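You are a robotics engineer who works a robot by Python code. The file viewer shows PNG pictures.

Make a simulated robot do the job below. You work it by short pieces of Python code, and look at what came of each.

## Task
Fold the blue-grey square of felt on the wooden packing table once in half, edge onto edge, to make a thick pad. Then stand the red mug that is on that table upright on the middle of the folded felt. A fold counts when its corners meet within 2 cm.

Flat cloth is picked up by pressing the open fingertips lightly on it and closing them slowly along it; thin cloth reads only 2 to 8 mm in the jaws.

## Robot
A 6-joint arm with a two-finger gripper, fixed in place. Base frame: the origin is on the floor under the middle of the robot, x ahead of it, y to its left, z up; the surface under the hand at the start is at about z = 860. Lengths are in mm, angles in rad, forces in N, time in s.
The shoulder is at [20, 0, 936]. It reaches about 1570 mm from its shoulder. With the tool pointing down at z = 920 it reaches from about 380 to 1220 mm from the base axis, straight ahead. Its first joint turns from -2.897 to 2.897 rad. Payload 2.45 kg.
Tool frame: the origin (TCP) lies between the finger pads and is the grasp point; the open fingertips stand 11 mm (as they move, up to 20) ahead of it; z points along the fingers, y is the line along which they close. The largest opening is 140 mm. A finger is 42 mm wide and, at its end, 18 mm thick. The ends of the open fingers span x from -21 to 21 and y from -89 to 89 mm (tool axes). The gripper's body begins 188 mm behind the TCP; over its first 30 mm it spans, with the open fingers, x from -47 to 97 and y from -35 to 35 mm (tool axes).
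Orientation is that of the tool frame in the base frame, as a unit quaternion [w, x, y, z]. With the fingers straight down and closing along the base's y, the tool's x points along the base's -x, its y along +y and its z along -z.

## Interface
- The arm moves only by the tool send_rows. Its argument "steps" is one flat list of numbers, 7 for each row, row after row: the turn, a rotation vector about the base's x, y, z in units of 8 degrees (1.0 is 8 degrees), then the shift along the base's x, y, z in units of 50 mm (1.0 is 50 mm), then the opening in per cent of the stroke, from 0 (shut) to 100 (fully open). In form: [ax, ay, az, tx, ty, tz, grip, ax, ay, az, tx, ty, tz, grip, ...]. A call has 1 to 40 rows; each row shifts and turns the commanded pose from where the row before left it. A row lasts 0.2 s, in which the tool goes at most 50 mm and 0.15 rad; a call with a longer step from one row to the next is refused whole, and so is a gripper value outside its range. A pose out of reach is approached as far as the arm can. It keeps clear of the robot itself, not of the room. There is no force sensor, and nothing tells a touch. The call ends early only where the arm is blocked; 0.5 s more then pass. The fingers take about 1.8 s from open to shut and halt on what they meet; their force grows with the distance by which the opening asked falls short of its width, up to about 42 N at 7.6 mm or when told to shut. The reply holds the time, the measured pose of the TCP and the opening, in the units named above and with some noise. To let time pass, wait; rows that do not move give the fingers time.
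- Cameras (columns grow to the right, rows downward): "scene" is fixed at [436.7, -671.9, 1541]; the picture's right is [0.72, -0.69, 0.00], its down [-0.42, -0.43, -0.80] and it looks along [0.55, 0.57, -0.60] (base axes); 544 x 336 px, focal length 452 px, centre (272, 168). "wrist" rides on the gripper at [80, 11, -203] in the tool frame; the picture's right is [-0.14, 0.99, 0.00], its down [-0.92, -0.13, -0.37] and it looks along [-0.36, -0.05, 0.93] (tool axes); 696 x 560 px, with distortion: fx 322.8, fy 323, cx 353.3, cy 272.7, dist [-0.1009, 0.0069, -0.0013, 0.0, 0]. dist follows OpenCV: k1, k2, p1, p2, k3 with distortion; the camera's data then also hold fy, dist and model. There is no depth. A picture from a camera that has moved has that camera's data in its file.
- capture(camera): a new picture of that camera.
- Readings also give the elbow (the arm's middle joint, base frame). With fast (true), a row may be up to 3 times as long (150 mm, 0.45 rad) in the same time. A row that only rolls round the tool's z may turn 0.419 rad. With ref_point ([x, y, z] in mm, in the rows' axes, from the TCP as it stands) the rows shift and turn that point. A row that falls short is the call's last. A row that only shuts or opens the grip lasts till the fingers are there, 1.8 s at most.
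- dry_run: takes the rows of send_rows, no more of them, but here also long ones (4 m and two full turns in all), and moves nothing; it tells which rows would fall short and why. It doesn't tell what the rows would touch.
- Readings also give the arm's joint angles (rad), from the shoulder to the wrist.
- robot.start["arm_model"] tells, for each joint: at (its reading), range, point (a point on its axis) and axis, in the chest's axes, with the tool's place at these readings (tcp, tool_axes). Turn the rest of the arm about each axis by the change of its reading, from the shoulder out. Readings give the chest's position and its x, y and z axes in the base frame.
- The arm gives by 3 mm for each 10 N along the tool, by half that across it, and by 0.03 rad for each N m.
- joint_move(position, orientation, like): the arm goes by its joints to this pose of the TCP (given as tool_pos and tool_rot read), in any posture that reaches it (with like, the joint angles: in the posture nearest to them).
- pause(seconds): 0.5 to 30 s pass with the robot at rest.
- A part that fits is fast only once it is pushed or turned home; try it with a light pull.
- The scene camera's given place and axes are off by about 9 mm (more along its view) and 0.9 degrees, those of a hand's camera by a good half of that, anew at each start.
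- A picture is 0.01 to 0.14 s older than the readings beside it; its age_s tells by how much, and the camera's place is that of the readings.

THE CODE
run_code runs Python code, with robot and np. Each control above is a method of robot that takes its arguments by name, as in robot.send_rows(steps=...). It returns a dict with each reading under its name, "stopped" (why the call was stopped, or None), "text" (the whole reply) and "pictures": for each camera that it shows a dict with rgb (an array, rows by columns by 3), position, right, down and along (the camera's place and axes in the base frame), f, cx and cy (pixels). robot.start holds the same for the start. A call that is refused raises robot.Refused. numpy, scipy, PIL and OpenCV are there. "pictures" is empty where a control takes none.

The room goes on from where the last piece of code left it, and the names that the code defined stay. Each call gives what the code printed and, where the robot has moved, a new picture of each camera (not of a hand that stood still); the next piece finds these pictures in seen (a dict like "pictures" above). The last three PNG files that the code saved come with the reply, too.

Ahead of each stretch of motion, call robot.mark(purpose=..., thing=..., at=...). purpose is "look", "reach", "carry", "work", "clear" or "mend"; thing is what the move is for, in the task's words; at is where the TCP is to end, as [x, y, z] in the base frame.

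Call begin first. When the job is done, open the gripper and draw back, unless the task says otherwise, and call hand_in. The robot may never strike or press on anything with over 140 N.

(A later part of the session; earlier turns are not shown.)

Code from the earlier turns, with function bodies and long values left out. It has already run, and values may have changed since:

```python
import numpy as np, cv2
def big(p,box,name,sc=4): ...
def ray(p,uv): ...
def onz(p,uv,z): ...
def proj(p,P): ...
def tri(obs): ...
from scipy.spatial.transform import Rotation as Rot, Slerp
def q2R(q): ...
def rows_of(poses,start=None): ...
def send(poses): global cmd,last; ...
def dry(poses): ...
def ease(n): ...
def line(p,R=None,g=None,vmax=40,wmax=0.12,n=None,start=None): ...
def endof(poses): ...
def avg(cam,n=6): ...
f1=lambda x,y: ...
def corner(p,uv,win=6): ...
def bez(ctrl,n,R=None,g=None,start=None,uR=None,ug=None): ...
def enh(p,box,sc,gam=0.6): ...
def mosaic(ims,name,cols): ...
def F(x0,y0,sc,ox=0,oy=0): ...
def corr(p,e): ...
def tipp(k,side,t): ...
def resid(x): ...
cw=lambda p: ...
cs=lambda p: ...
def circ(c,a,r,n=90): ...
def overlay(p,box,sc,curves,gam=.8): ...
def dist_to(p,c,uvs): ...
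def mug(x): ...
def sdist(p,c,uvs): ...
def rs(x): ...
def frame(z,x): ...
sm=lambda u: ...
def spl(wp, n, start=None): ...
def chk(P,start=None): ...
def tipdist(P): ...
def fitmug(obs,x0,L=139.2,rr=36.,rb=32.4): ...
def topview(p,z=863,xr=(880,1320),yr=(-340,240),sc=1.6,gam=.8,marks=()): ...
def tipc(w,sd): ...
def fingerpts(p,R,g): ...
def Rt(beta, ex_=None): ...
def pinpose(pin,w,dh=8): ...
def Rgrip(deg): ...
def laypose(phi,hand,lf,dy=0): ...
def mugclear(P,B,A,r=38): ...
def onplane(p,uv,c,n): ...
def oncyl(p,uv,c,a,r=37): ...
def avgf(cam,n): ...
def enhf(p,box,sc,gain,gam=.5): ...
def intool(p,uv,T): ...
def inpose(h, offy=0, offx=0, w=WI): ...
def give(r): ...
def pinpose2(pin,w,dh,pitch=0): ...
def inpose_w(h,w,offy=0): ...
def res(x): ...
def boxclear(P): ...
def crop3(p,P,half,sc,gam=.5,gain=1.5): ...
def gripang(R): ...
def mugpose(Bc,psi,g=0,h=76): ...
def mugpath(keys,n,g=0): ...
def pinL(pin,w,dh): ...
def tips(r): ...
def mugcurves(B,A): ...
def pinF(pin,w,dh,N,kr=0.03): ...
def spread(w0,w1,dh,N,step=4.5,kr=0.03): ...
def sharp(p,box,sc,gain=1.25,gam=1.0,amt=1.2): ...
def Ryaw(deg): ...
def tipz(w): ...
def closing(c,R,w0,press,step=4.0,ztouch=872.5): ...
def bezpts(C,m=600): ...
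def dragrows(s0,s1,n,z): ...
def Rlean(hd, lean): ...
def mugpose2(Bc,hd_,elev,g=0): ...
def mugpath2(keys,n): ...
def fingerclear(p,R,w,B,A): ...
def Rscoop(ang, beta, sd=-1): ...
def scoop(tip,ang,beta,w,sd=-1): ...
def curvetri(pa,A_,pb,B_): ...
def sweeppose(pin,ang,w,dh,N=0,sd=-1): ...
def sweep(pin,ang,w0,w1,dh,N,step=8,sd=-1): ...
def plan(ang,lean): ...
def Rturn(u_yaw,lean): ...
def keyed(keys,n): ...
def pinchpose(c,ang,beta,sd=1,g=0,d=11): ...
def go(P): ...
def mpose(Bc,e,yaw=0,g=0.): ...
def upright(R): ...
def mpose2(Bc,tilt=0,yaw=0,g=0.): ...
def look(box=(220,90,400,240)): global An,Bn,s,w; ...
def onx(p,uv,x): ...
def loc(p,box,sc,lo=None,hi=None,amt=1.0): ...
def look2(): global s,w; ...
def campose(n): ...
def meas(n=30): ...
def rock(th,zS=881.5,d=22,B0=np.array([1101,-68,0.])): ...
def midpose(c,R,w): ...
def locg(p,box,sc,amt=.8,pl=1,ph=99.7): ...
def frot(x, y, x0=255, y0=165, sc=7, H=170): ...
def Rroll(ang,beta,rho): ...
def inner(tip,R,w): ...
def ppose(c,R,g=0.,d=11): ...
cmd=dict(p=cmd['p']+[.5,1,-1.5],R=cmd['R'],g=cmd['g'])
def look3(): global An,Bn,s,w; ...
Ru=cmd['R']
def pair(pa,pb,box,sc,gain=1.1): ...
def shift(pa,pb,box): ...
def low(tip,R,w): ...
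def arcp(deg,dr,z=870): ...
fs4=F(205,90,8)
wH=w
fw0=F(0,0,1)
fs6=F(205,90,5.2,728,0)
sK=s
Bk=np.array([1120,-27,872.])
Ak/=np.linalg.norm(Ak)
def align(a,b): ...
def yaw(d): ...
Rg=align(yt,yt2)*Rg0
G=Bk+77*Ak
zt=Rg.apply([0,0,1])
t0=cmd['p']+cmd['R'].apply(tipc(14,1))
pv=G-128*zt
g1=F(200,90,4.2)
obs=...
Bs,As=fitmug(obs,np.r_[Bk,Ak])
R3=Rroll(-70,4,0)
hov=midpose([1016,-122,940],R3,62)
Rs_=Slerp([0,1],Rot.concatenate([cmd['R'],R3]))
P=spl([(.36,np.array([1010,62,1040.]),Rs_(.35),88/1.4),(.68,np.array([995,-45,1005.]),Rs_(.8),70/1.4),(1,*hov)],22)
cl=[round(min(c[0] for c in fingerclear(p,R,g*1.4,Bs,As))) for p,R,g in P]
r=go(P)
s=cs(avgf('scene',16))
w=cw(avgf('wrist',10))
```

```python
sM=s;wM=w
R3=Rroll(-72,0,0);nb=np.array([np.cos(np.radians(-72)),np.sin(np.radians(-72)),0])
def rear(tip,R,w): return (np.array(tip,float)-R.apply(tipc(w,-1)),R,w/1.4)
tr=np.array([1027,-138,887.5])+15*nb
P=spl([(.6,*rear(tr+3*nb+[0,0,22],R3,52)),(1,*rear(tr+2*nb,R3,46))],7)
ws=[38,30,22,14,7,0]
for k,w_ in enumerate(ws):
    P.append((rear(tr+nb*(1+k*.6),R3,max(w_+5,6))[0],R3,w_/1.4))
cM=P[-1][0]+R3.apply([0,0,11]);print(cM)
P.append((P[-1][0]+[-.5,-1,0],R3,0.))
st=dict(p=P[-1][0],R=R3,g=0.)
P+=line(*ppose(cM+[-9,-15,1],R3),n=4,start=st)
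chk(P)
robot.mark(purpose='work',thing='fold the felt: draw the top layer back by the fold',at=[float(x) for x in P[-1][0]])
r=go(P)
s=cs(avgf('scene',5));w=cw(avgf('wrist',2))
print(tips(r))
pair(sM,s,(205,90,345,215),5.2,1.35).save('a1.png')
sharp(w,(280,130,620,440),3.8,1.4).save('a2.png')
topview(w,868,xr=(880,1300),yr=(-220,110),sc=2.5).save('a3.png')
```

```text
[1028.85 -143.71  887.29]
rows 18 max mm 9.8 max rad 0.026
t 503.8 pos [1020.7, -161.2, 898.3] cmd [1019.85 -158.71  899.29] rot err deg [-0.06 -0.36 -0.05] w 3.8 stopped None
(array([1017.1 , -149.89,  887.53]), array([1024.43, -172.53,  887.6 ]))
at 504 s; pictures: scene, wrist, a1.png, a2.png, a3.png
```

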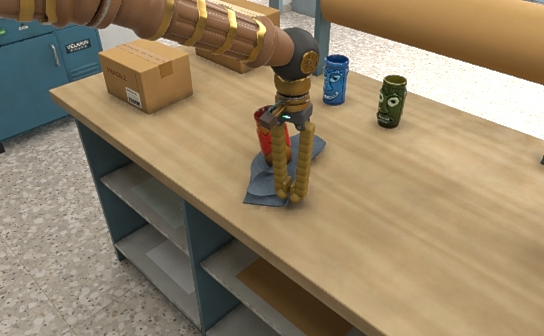

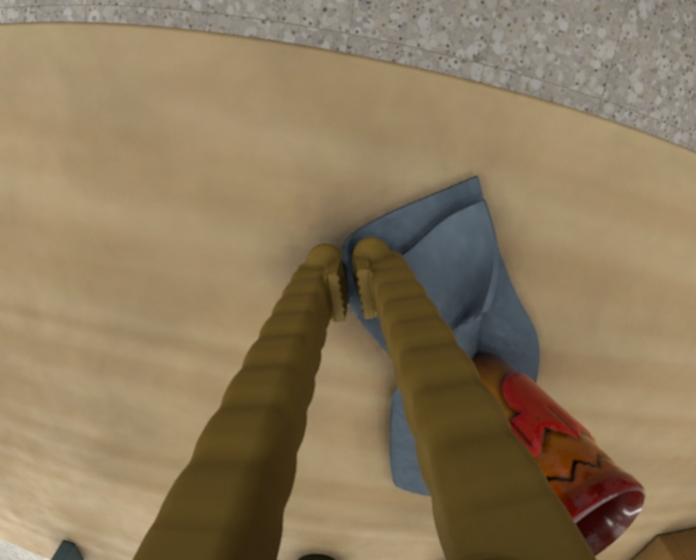

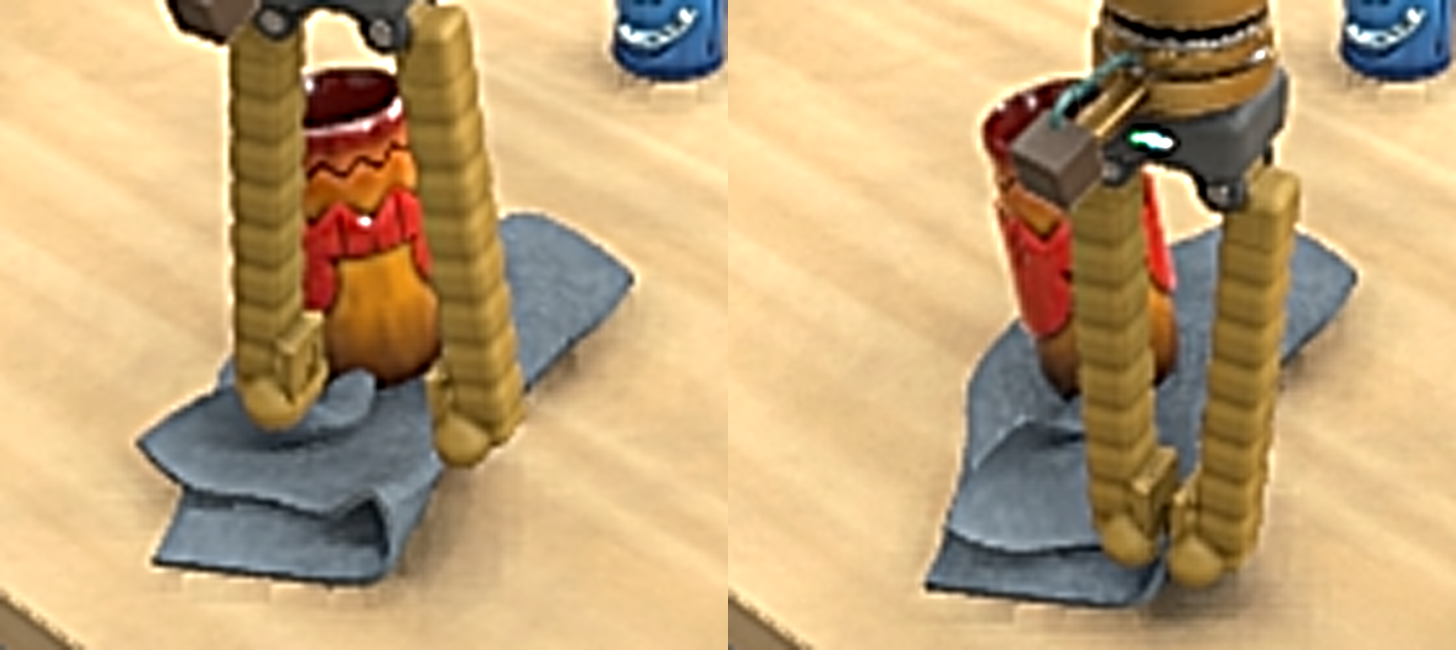

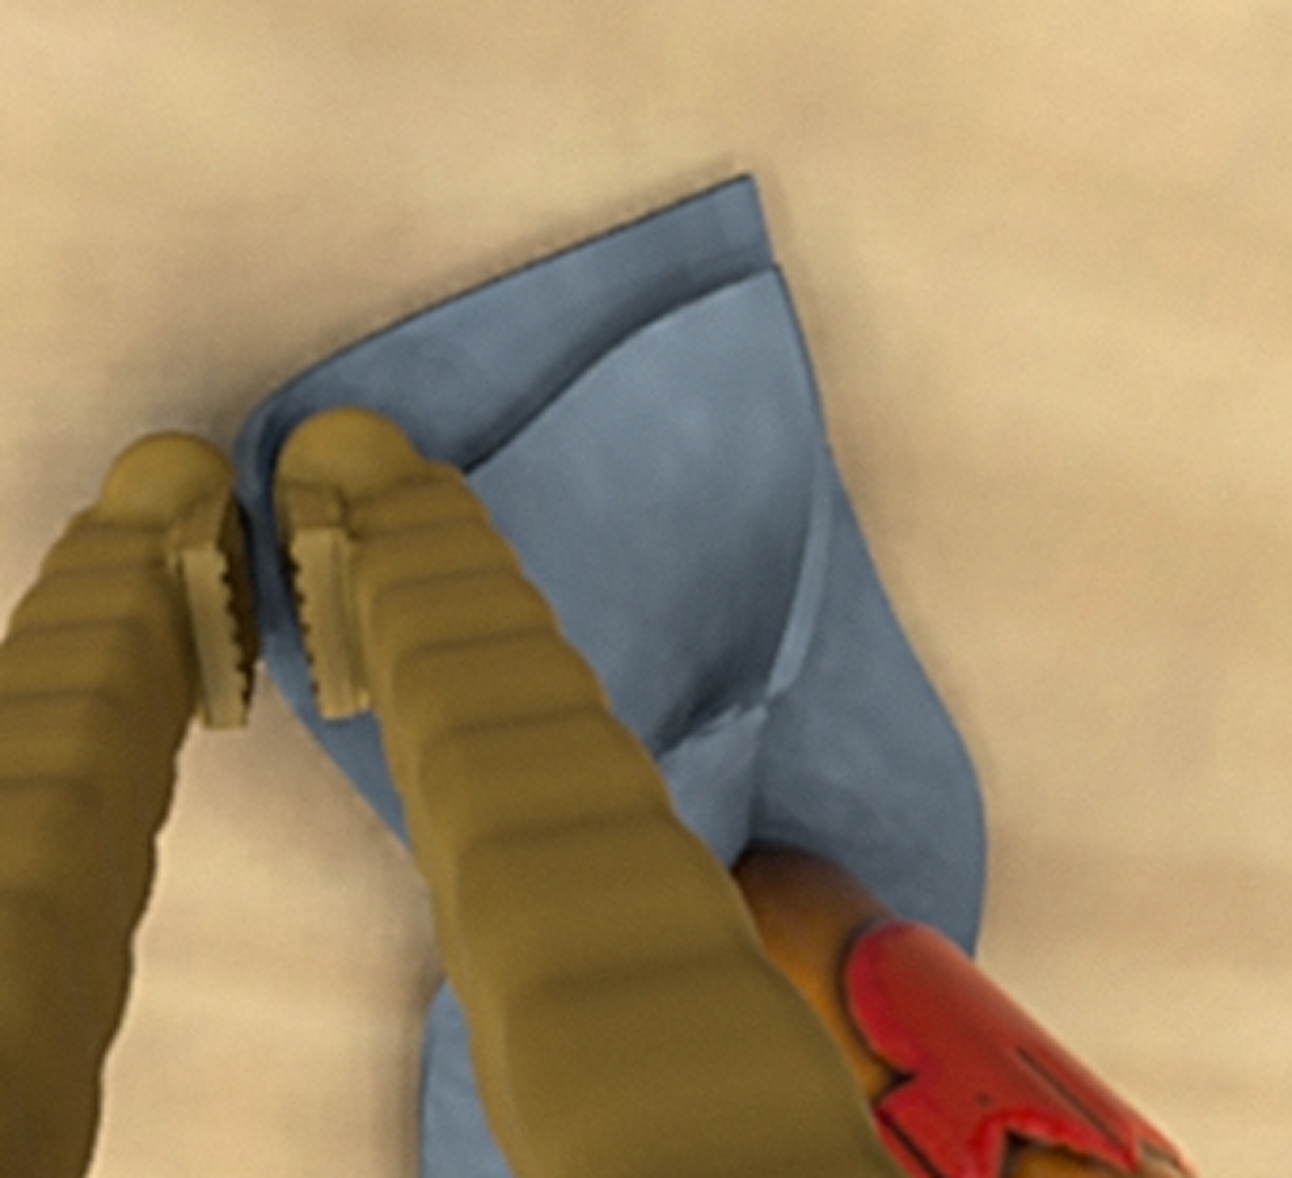

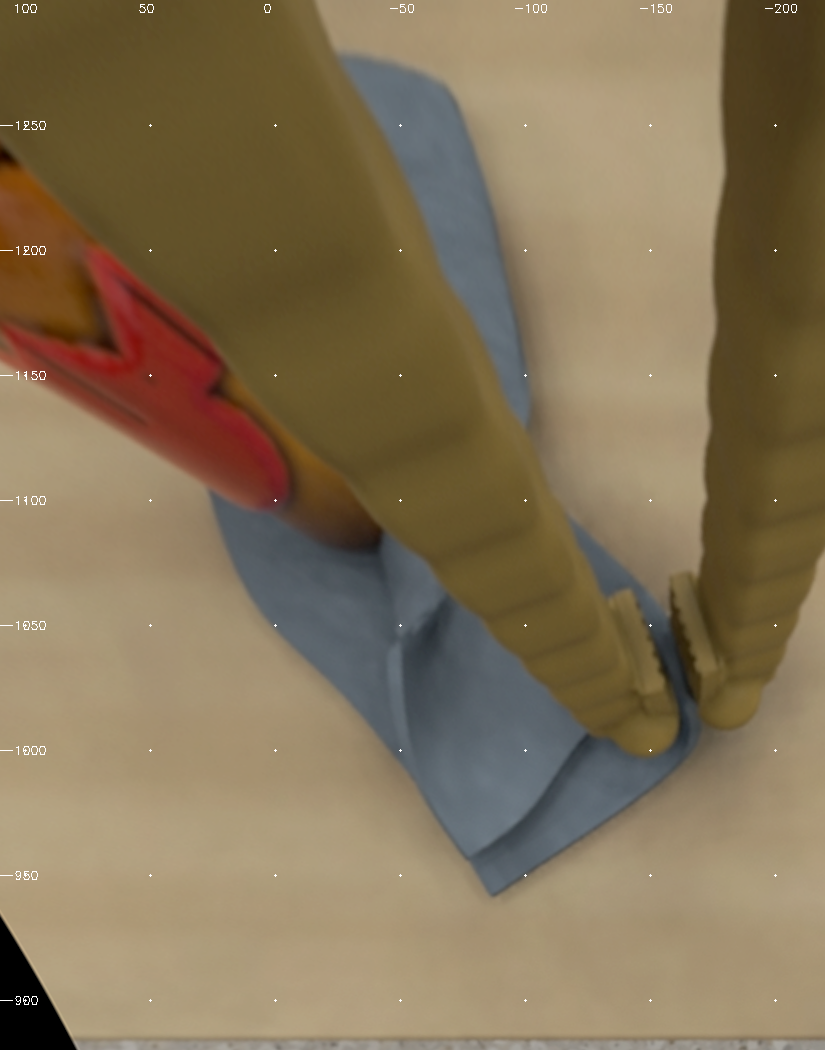

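```python
sN=s;wN=w
R6=Rroll(-79,0,0)
P=line(*ppose([1013,-132,884],R6),n=6);chk(P)
robot.mark(purpose='work',thing='fold the felt: bring the near end forward',at=[float(x) for x in P[-1][0]])
r=go(P)
s=cs(avgf('scene',5));w=cw(avgf('wrist',2))
print(tips(r))
pair(sN,s,(205,90,345,215),5.2,1.35).save('a1.png')
sharp(w,(280,130,660,560),3,1.4).save('a2.png')
topview(w,868,xr=(880,1300),yr=(-220,110),sc=2.5).save('a3.png')
```

```text
rows 6 max mm 7.0 max rad 0.031
t 505.3 pos [1012.4, -133.1, 894.8] cmd [1013. -132.  895.] rot err deg [-0.28 -0.72  0.25] w 3.7 stopped None
(array([1010.22, -121.53,  883.99]), array([1014.85, -144.77,  884.16]))
at 505 s; pictures: scene, wrist, a1.png, a2.png, a3.png
```

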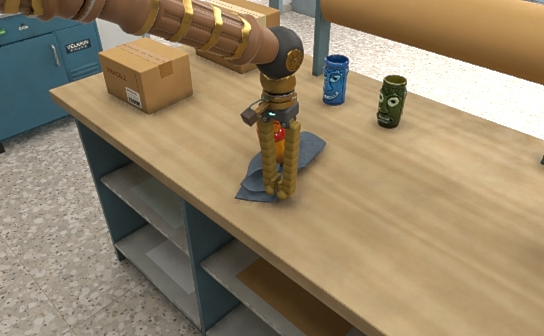

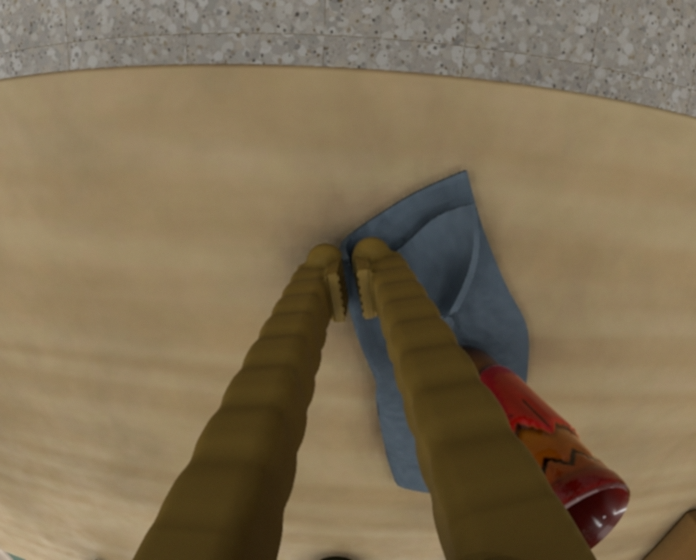

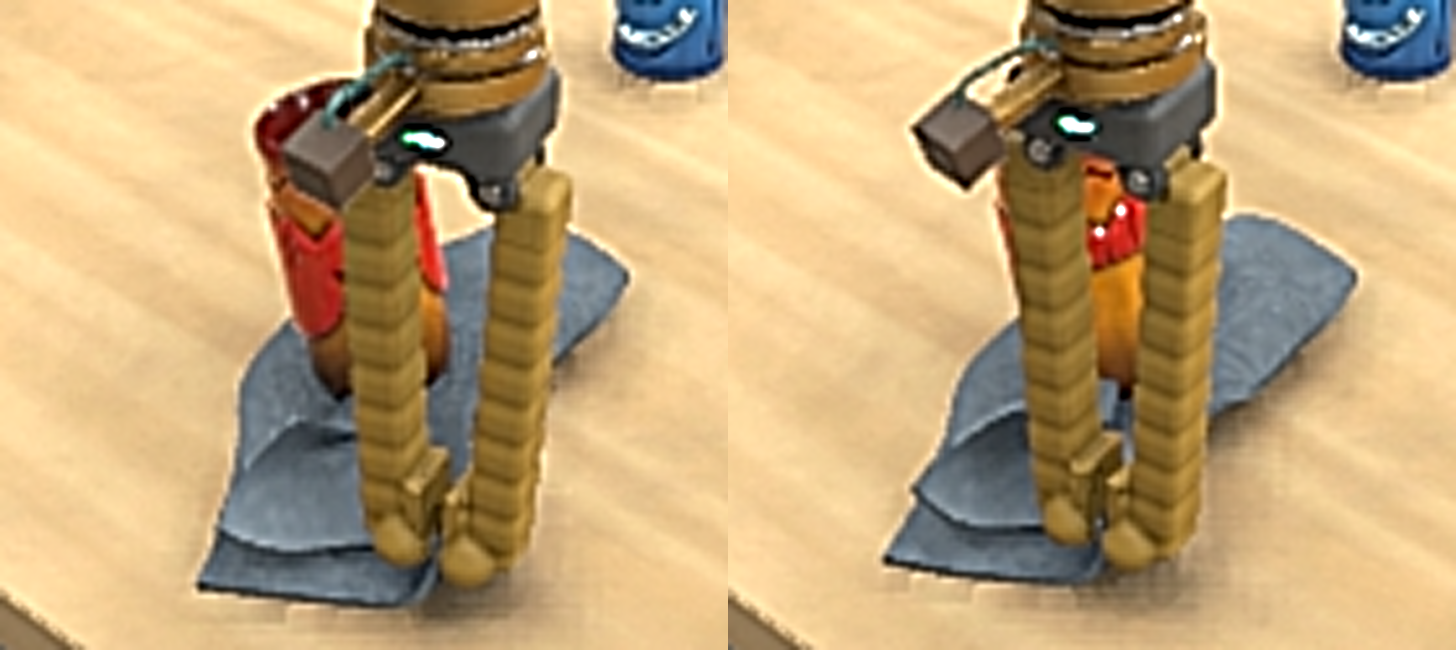

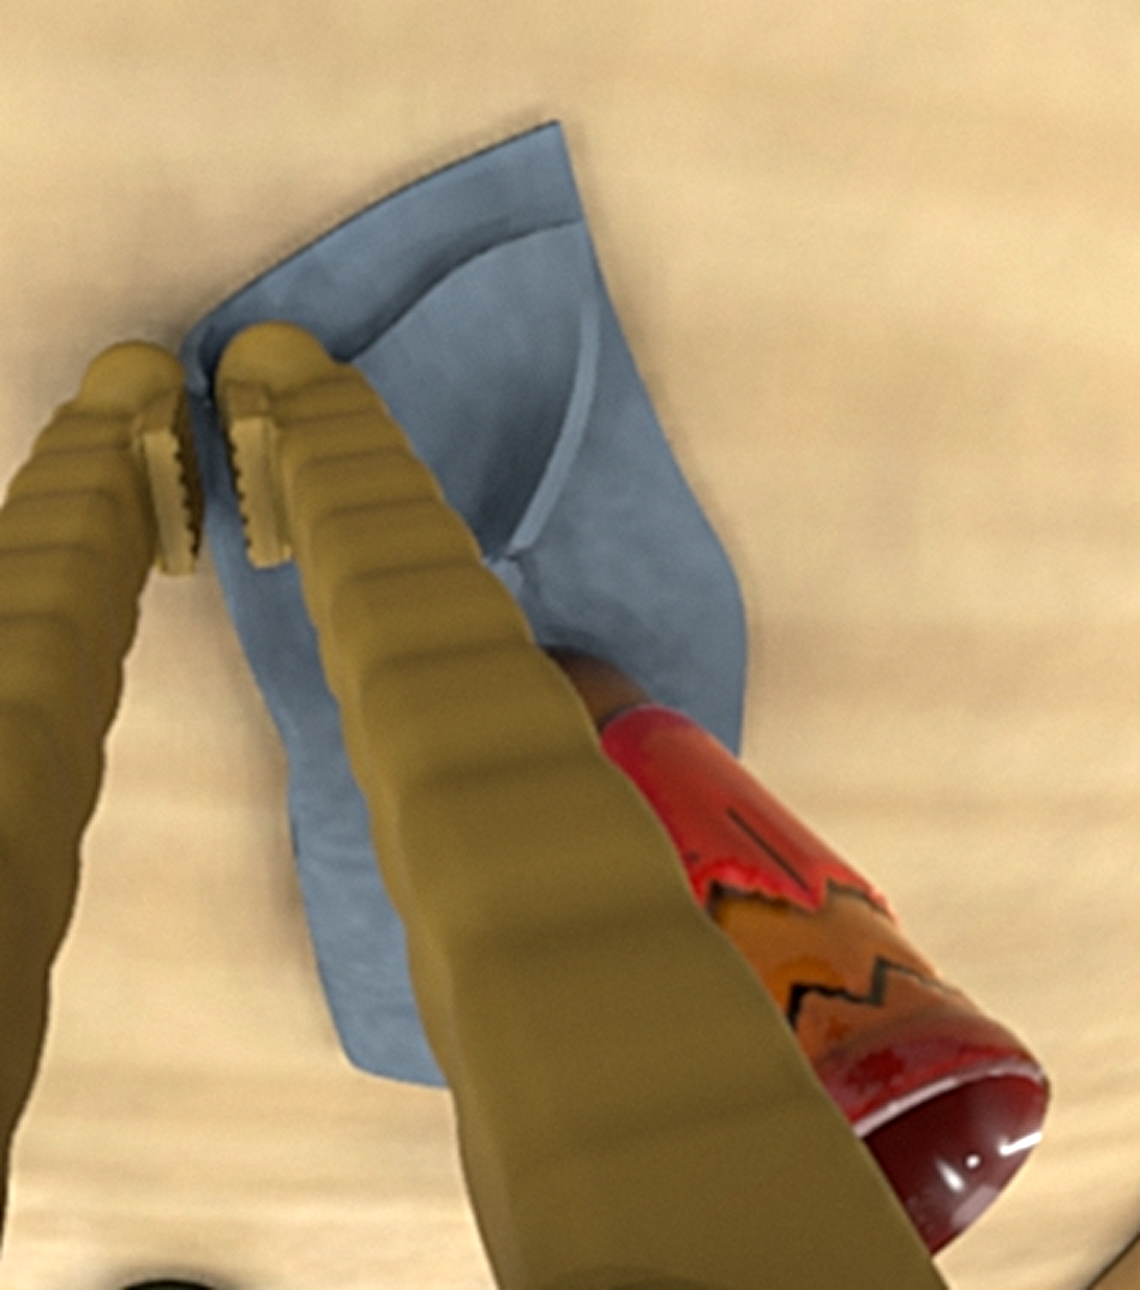

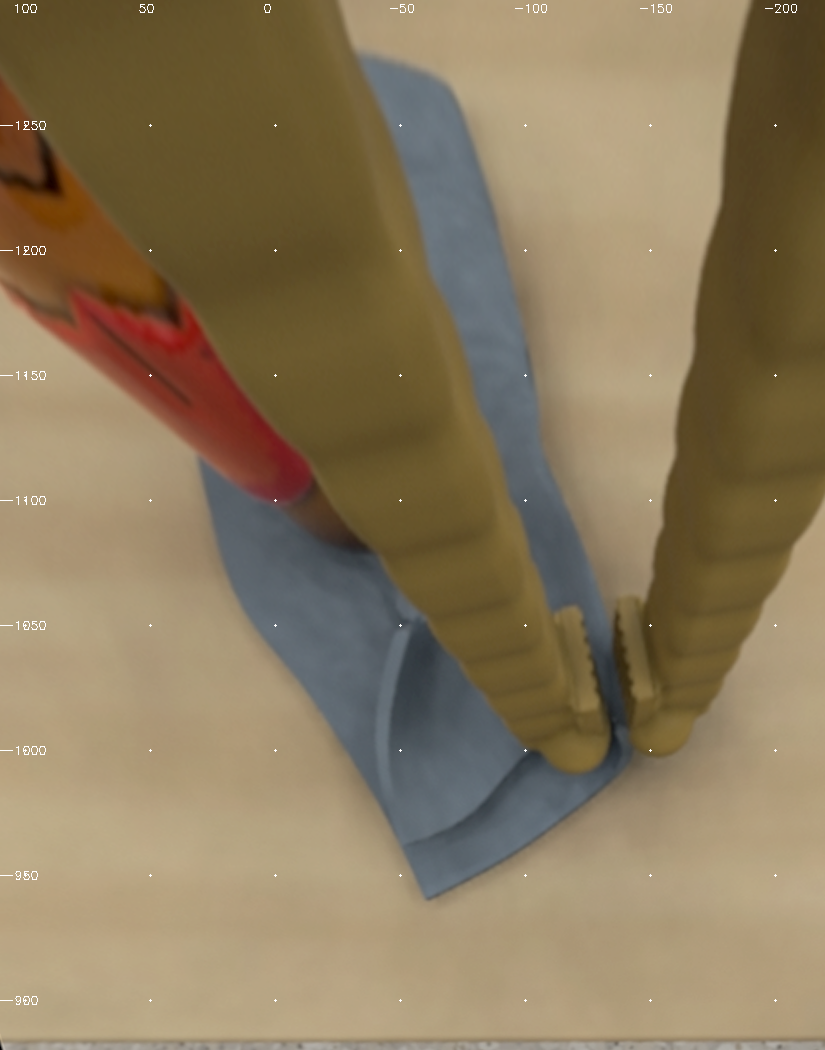

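```python
s=cs(avgf('scene',12));w=cw(avgf('wrist',8));sO=s;wO=w
sharp(w,(450,330,650,560),5,1.6).save('a1.png')
sharp(s,(235,92,310,180),12,1.3).save('a2.png')
overlay(w,(450,330,650,560),5,mugcurves(Bs,As)).save('a3.png')
```

```text
at 505 s; pictures: a1.png, a2.png, a3.png
```

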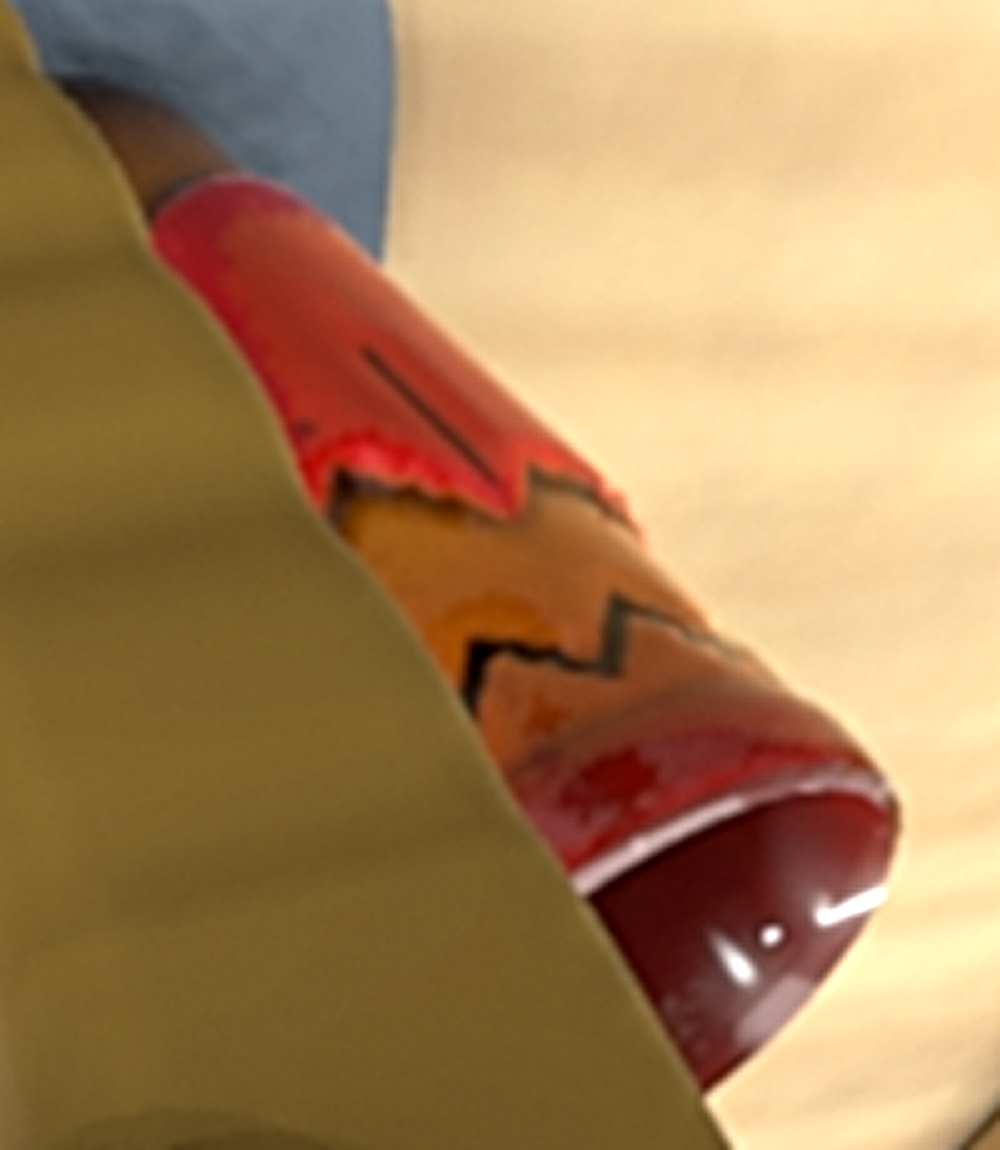

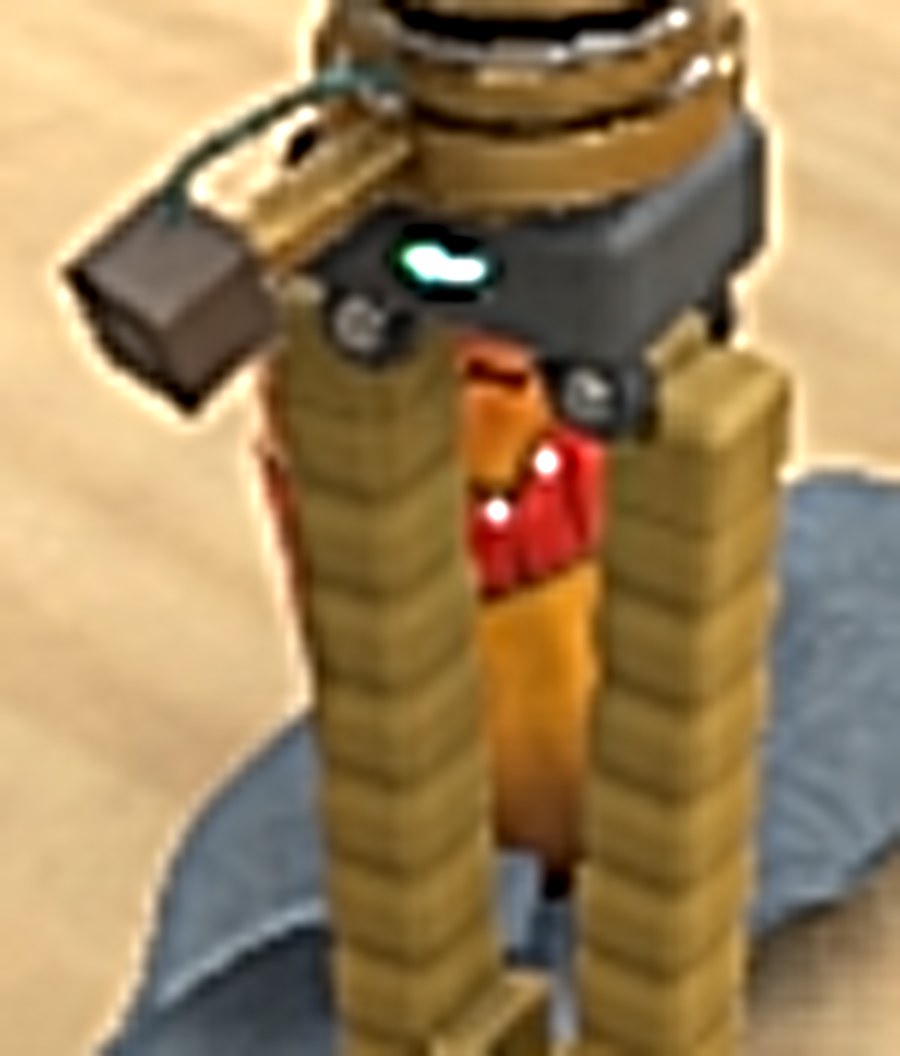

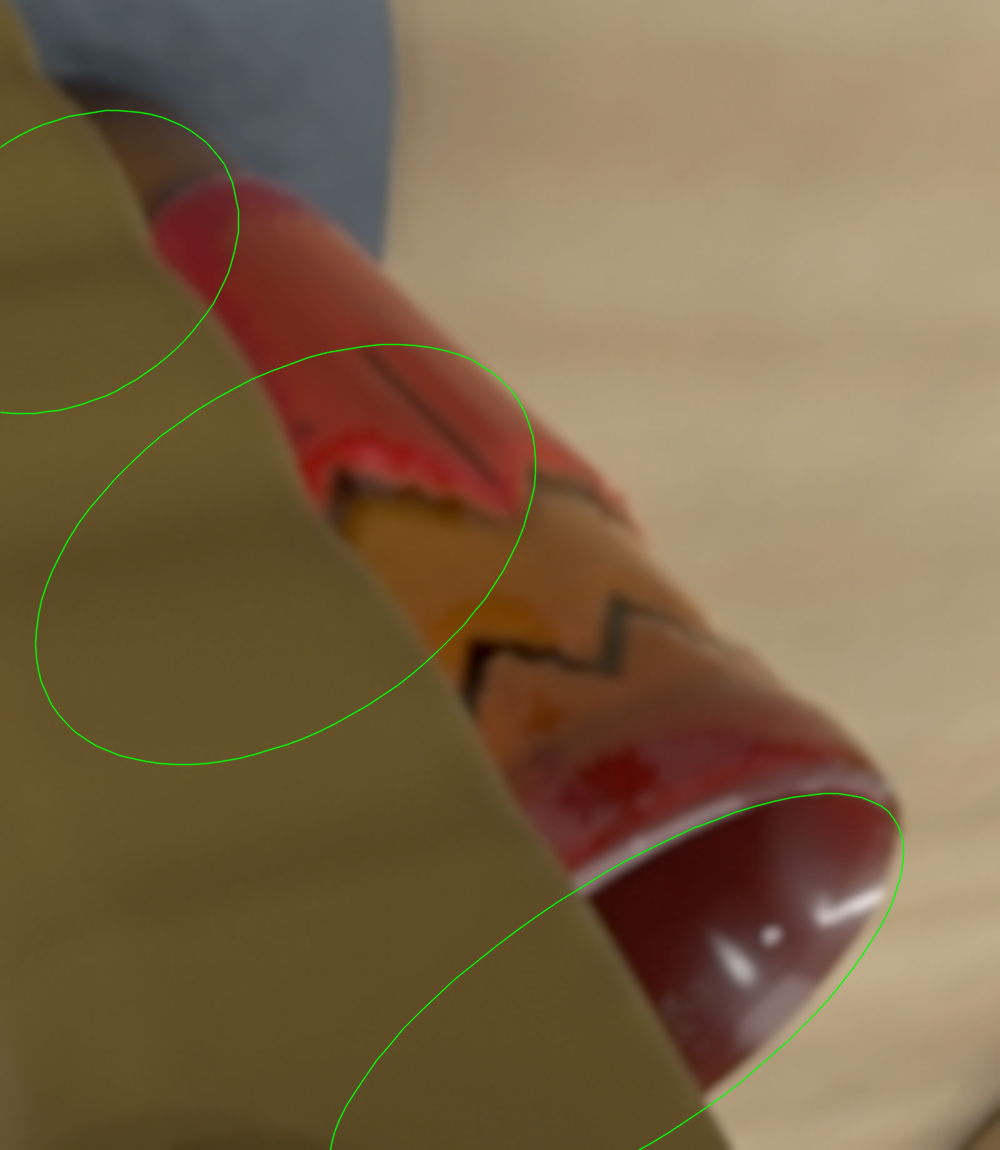

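```python
c0=cmd['p']+cmd['R'].apply([0,0,11]);nb=np.array([np.cos(np.radians(-79)),np.sin(np.radians(-79)),0])
P=[midpose(c0+2*nb,R6,8),midpose(c0+4*nb,R6,16),midpose(c0+6*nb+[0,0,3],R6,24)]
st=dict(p=P[-1][0],R=R6,g=P[-1][2])
P+=spl([(.5,*midpose(c0+6*nb+[-4,0,40],R6,36)),(1,*midpose([985,-105,975],Rroll(-86,10,0),52))],9,start=st);chk(P)
robot.mark(purpose='clear',thing='fold of the felt',at=[float(x) for x in P[-1][0]])
r=go(P)
s=cs(avgf('scene',12));w=cw(avgf('wrist',8))
pair(sO,s,(205,90,345,215),5.2,1.35).save('a1.png')
sharp(w,(280,130,620,500),3.4,1.4).save('a2.png')
topview(w,868,xr=(880,1300),yr=(-220,110),sc=2.5).save('a3.png')
```

```text
rows 12 max mm 20.1 max rad 0.069
t 508.5 pos [985.0, -102.7, 982.2] cmd [ 984.87 -103.18  985.33] rot err deg [-0.56 -0.26 -0.18] w 55.0 stopped None
at 509 s; pictures: scene, wrist, a1.png, a2.png, a3.png
```

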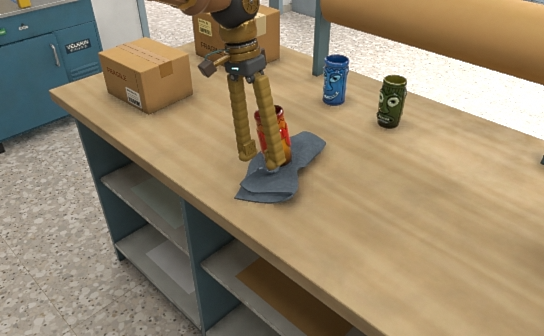

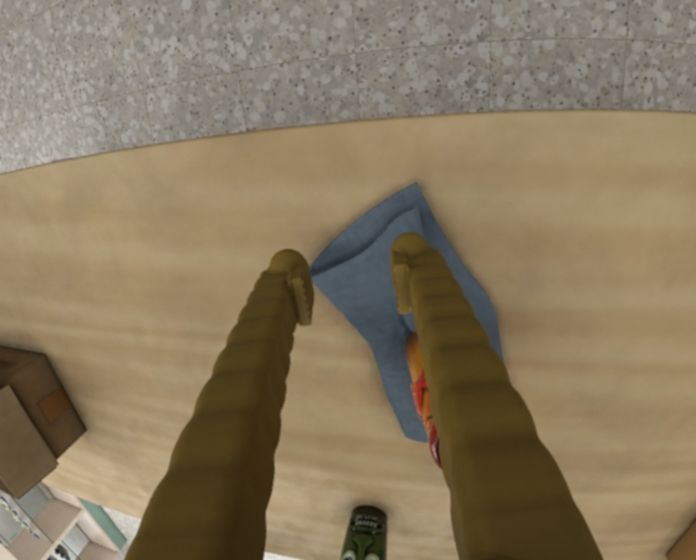

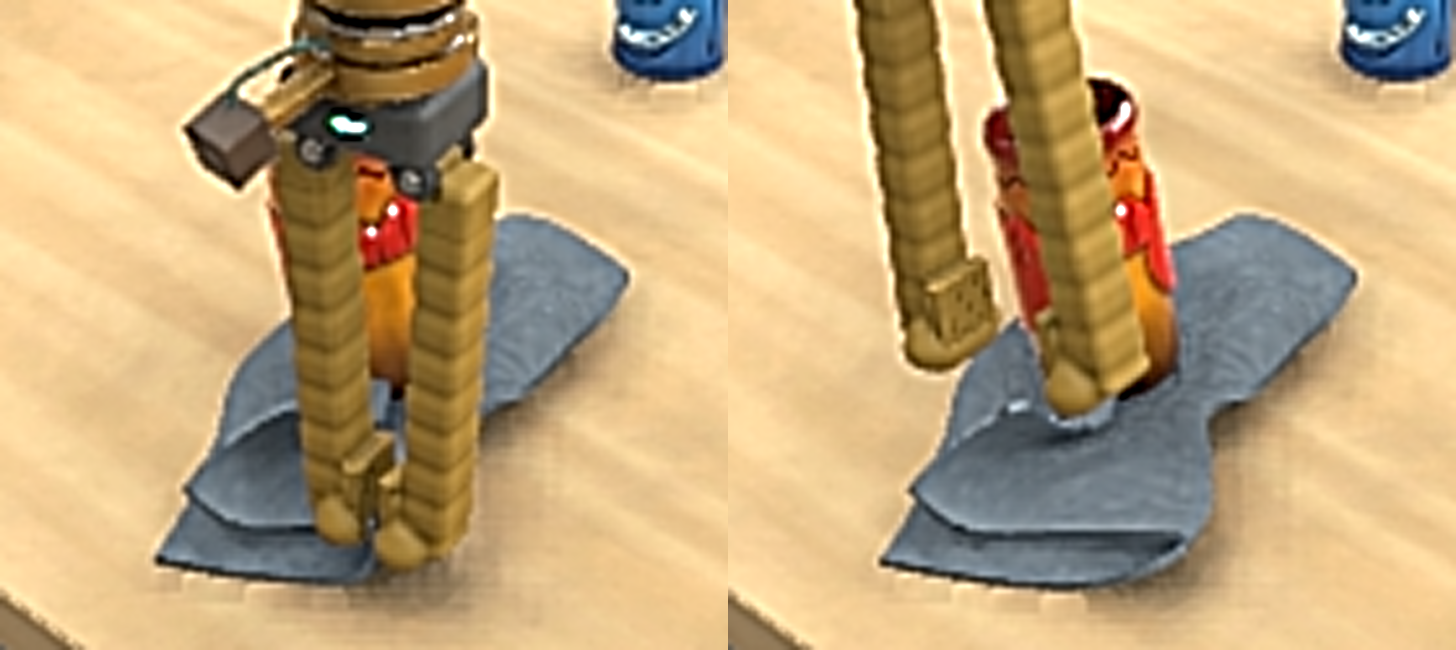

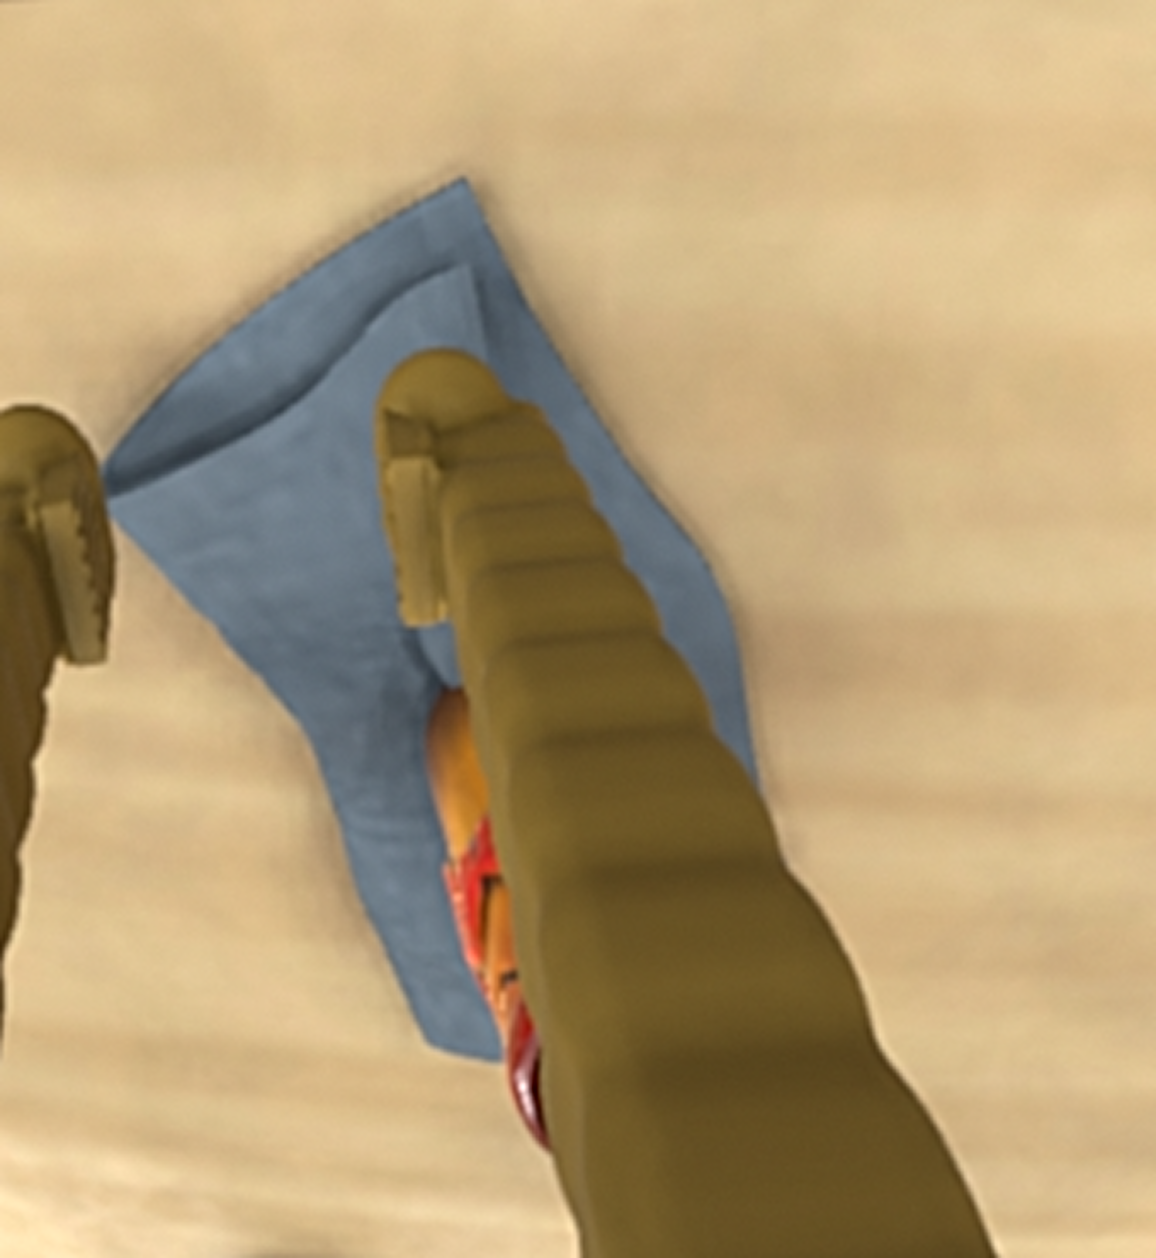

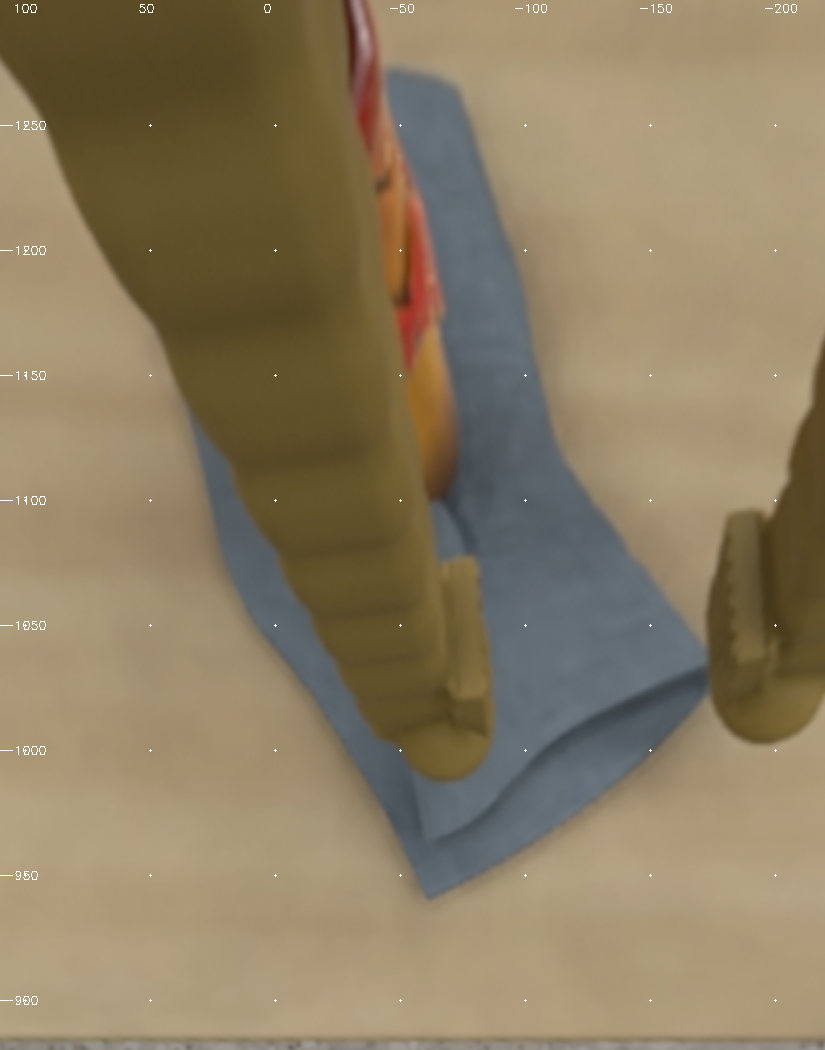

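```python
sP=s;wP=w
fw7=F(280,130,3.4)
print('NL',tri([(s,fs6(908,489)),(w,fw7(470,263))]),'NR',tri([(s,fs6(879,562)),(w,fw7(465,178))]))
Bk=np.array([1115,-35,870.]);Ak=np.array([-.12,.18,.976]);Ak/=np.linalg.norm(Ak)
Rg0=yaw(8)*Ru
yt=Rg0.apply([0,1,0]);yt2=yt-(yt@Ak)*Ak;yt2/=np.linalg.norm(yt2);Rg=align(yt,yt2)*Rg0
G=Bk+77*Ak;zt=Rg.apply([0,0,1]);pv=G-128*zt
Rs_=Slerp([0,1],Rot.concatenate([cmd['R'],Rg]))
P=spl([(.35,np.array([975,-30,1020.]),Rs_(.2),66/1.4),(.68,np.array([1000,50,1042.]),Rs_(.65),92/1.4),(1,pv,Rg,118/1.4)],20);chk(P)
cl=[round(min(c[0] for c in fingerclear(p,R,g*1.4,Bk,Ak))) for p,R,g in P];print(cl,pv)
assert min(cl)>25
robot.mark(purpose='reach',thing='red mug',at=[float(x) for x in pv])
r=go(P)
s=cs(avgf('scene',16));w=cw(avgf('wrist',10))
loc(s,(205,90,345,215),8,lo=30,hi=190).save('a1.png')
sharp(w,(200,110,520,360),4.2,1.3).save('a2.png')
topview(w,868,xr=(880,1300),yr=(-220,110),sc=2.5).save('a3.png')
```

```text
NL (array([958.3 , -60.16, 895.45]), [np.float64(0.21670020456333722), np.float64(0.21670020456303432)]) NR (array([940.13, -60.47, 864.78]), [np.float64(0.8910117719682553), np.float64(0.8910117719683917)])
rows 20 max mm 15.9 max rad 0.156
[71, 70, 70, 71, 75, 73, 65, 56, 48, 42, 41, 43, 46, 47, 48, 49, 52, 56, 60, 63] [1059.67   63.8  1029.12]
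Traceback (most recent call last):
  File "code253", line 13, in <module>
    r=go(P)
  File "code161", line 8, in go
    return _send0(P)
  File "code3", line 18, in send
    r=robot.send_rows(steps=st); cmd=c; last=r
Refused: row 11 steps farther than a row can; nothing moved
at 509 s; pictures: scene, wrist
```

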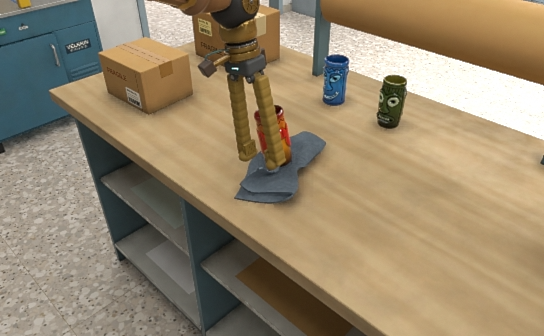

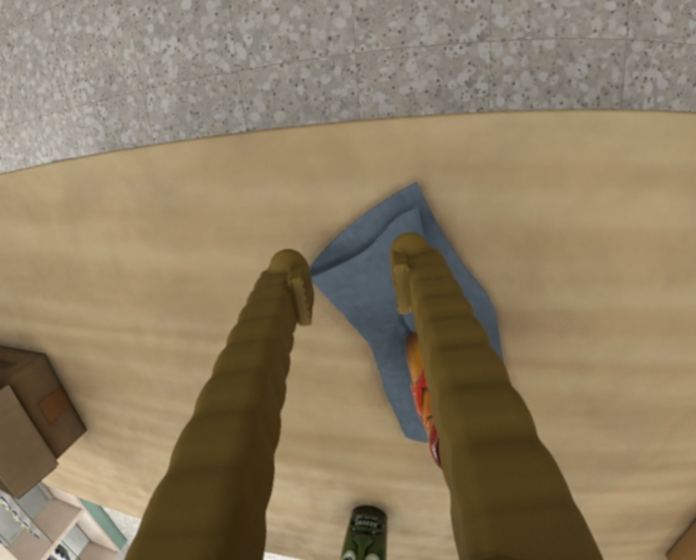

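```python
P=spl([(.35,np.array([975,-30,1020.]),Rs_(.24),66/1.4),(.68,np.array([1000,50,1042.]),Rs_(.68),92/1.4),(1,pv,Rg,118/1.4)],22);chk(P)
cl=[round(min(c[0] for c in fingerclear(p,R,g*1.4,Bk,Ak))) for p,R,g in P];print(cl,pv)
assert min(cl)>25
robot.mark(purpose='reach',thing='red mug',at=[float(x) for x in pv])
r=go(P)
s=cs(avgf('scene',16));w=cw(avgf('wrist',10))
loc(s,(205,90,345,215),8,lo=30,hi=190).save('a1.png')
sharp(w,(200,110,520,360),4.2,1.3).save('a2.png')
topview(w,868,xr=(880,1300),yr=(-220,110),sc=2.5).save('a3.png')
```

```text
rows 22 max mm 14.5 max rad 0.136
[71, 71, 70, 72, 75, 75, 67, 60, 52, 44, 40, 40, 43, 46, 48, 48, 49, 50, 53, 57, 61, 63] [1059.67   63.8  1029.12]
t 513.2 pos [1059.6, 62.5, 1027.4] cmd [1059.67   63.8  1029.12] rot err deg [ 0.35 -0.06  0.17] w 117.6 stopped None
at 513 s; pictures: scene, wrist, a1.png, a2.png, a3.png
```

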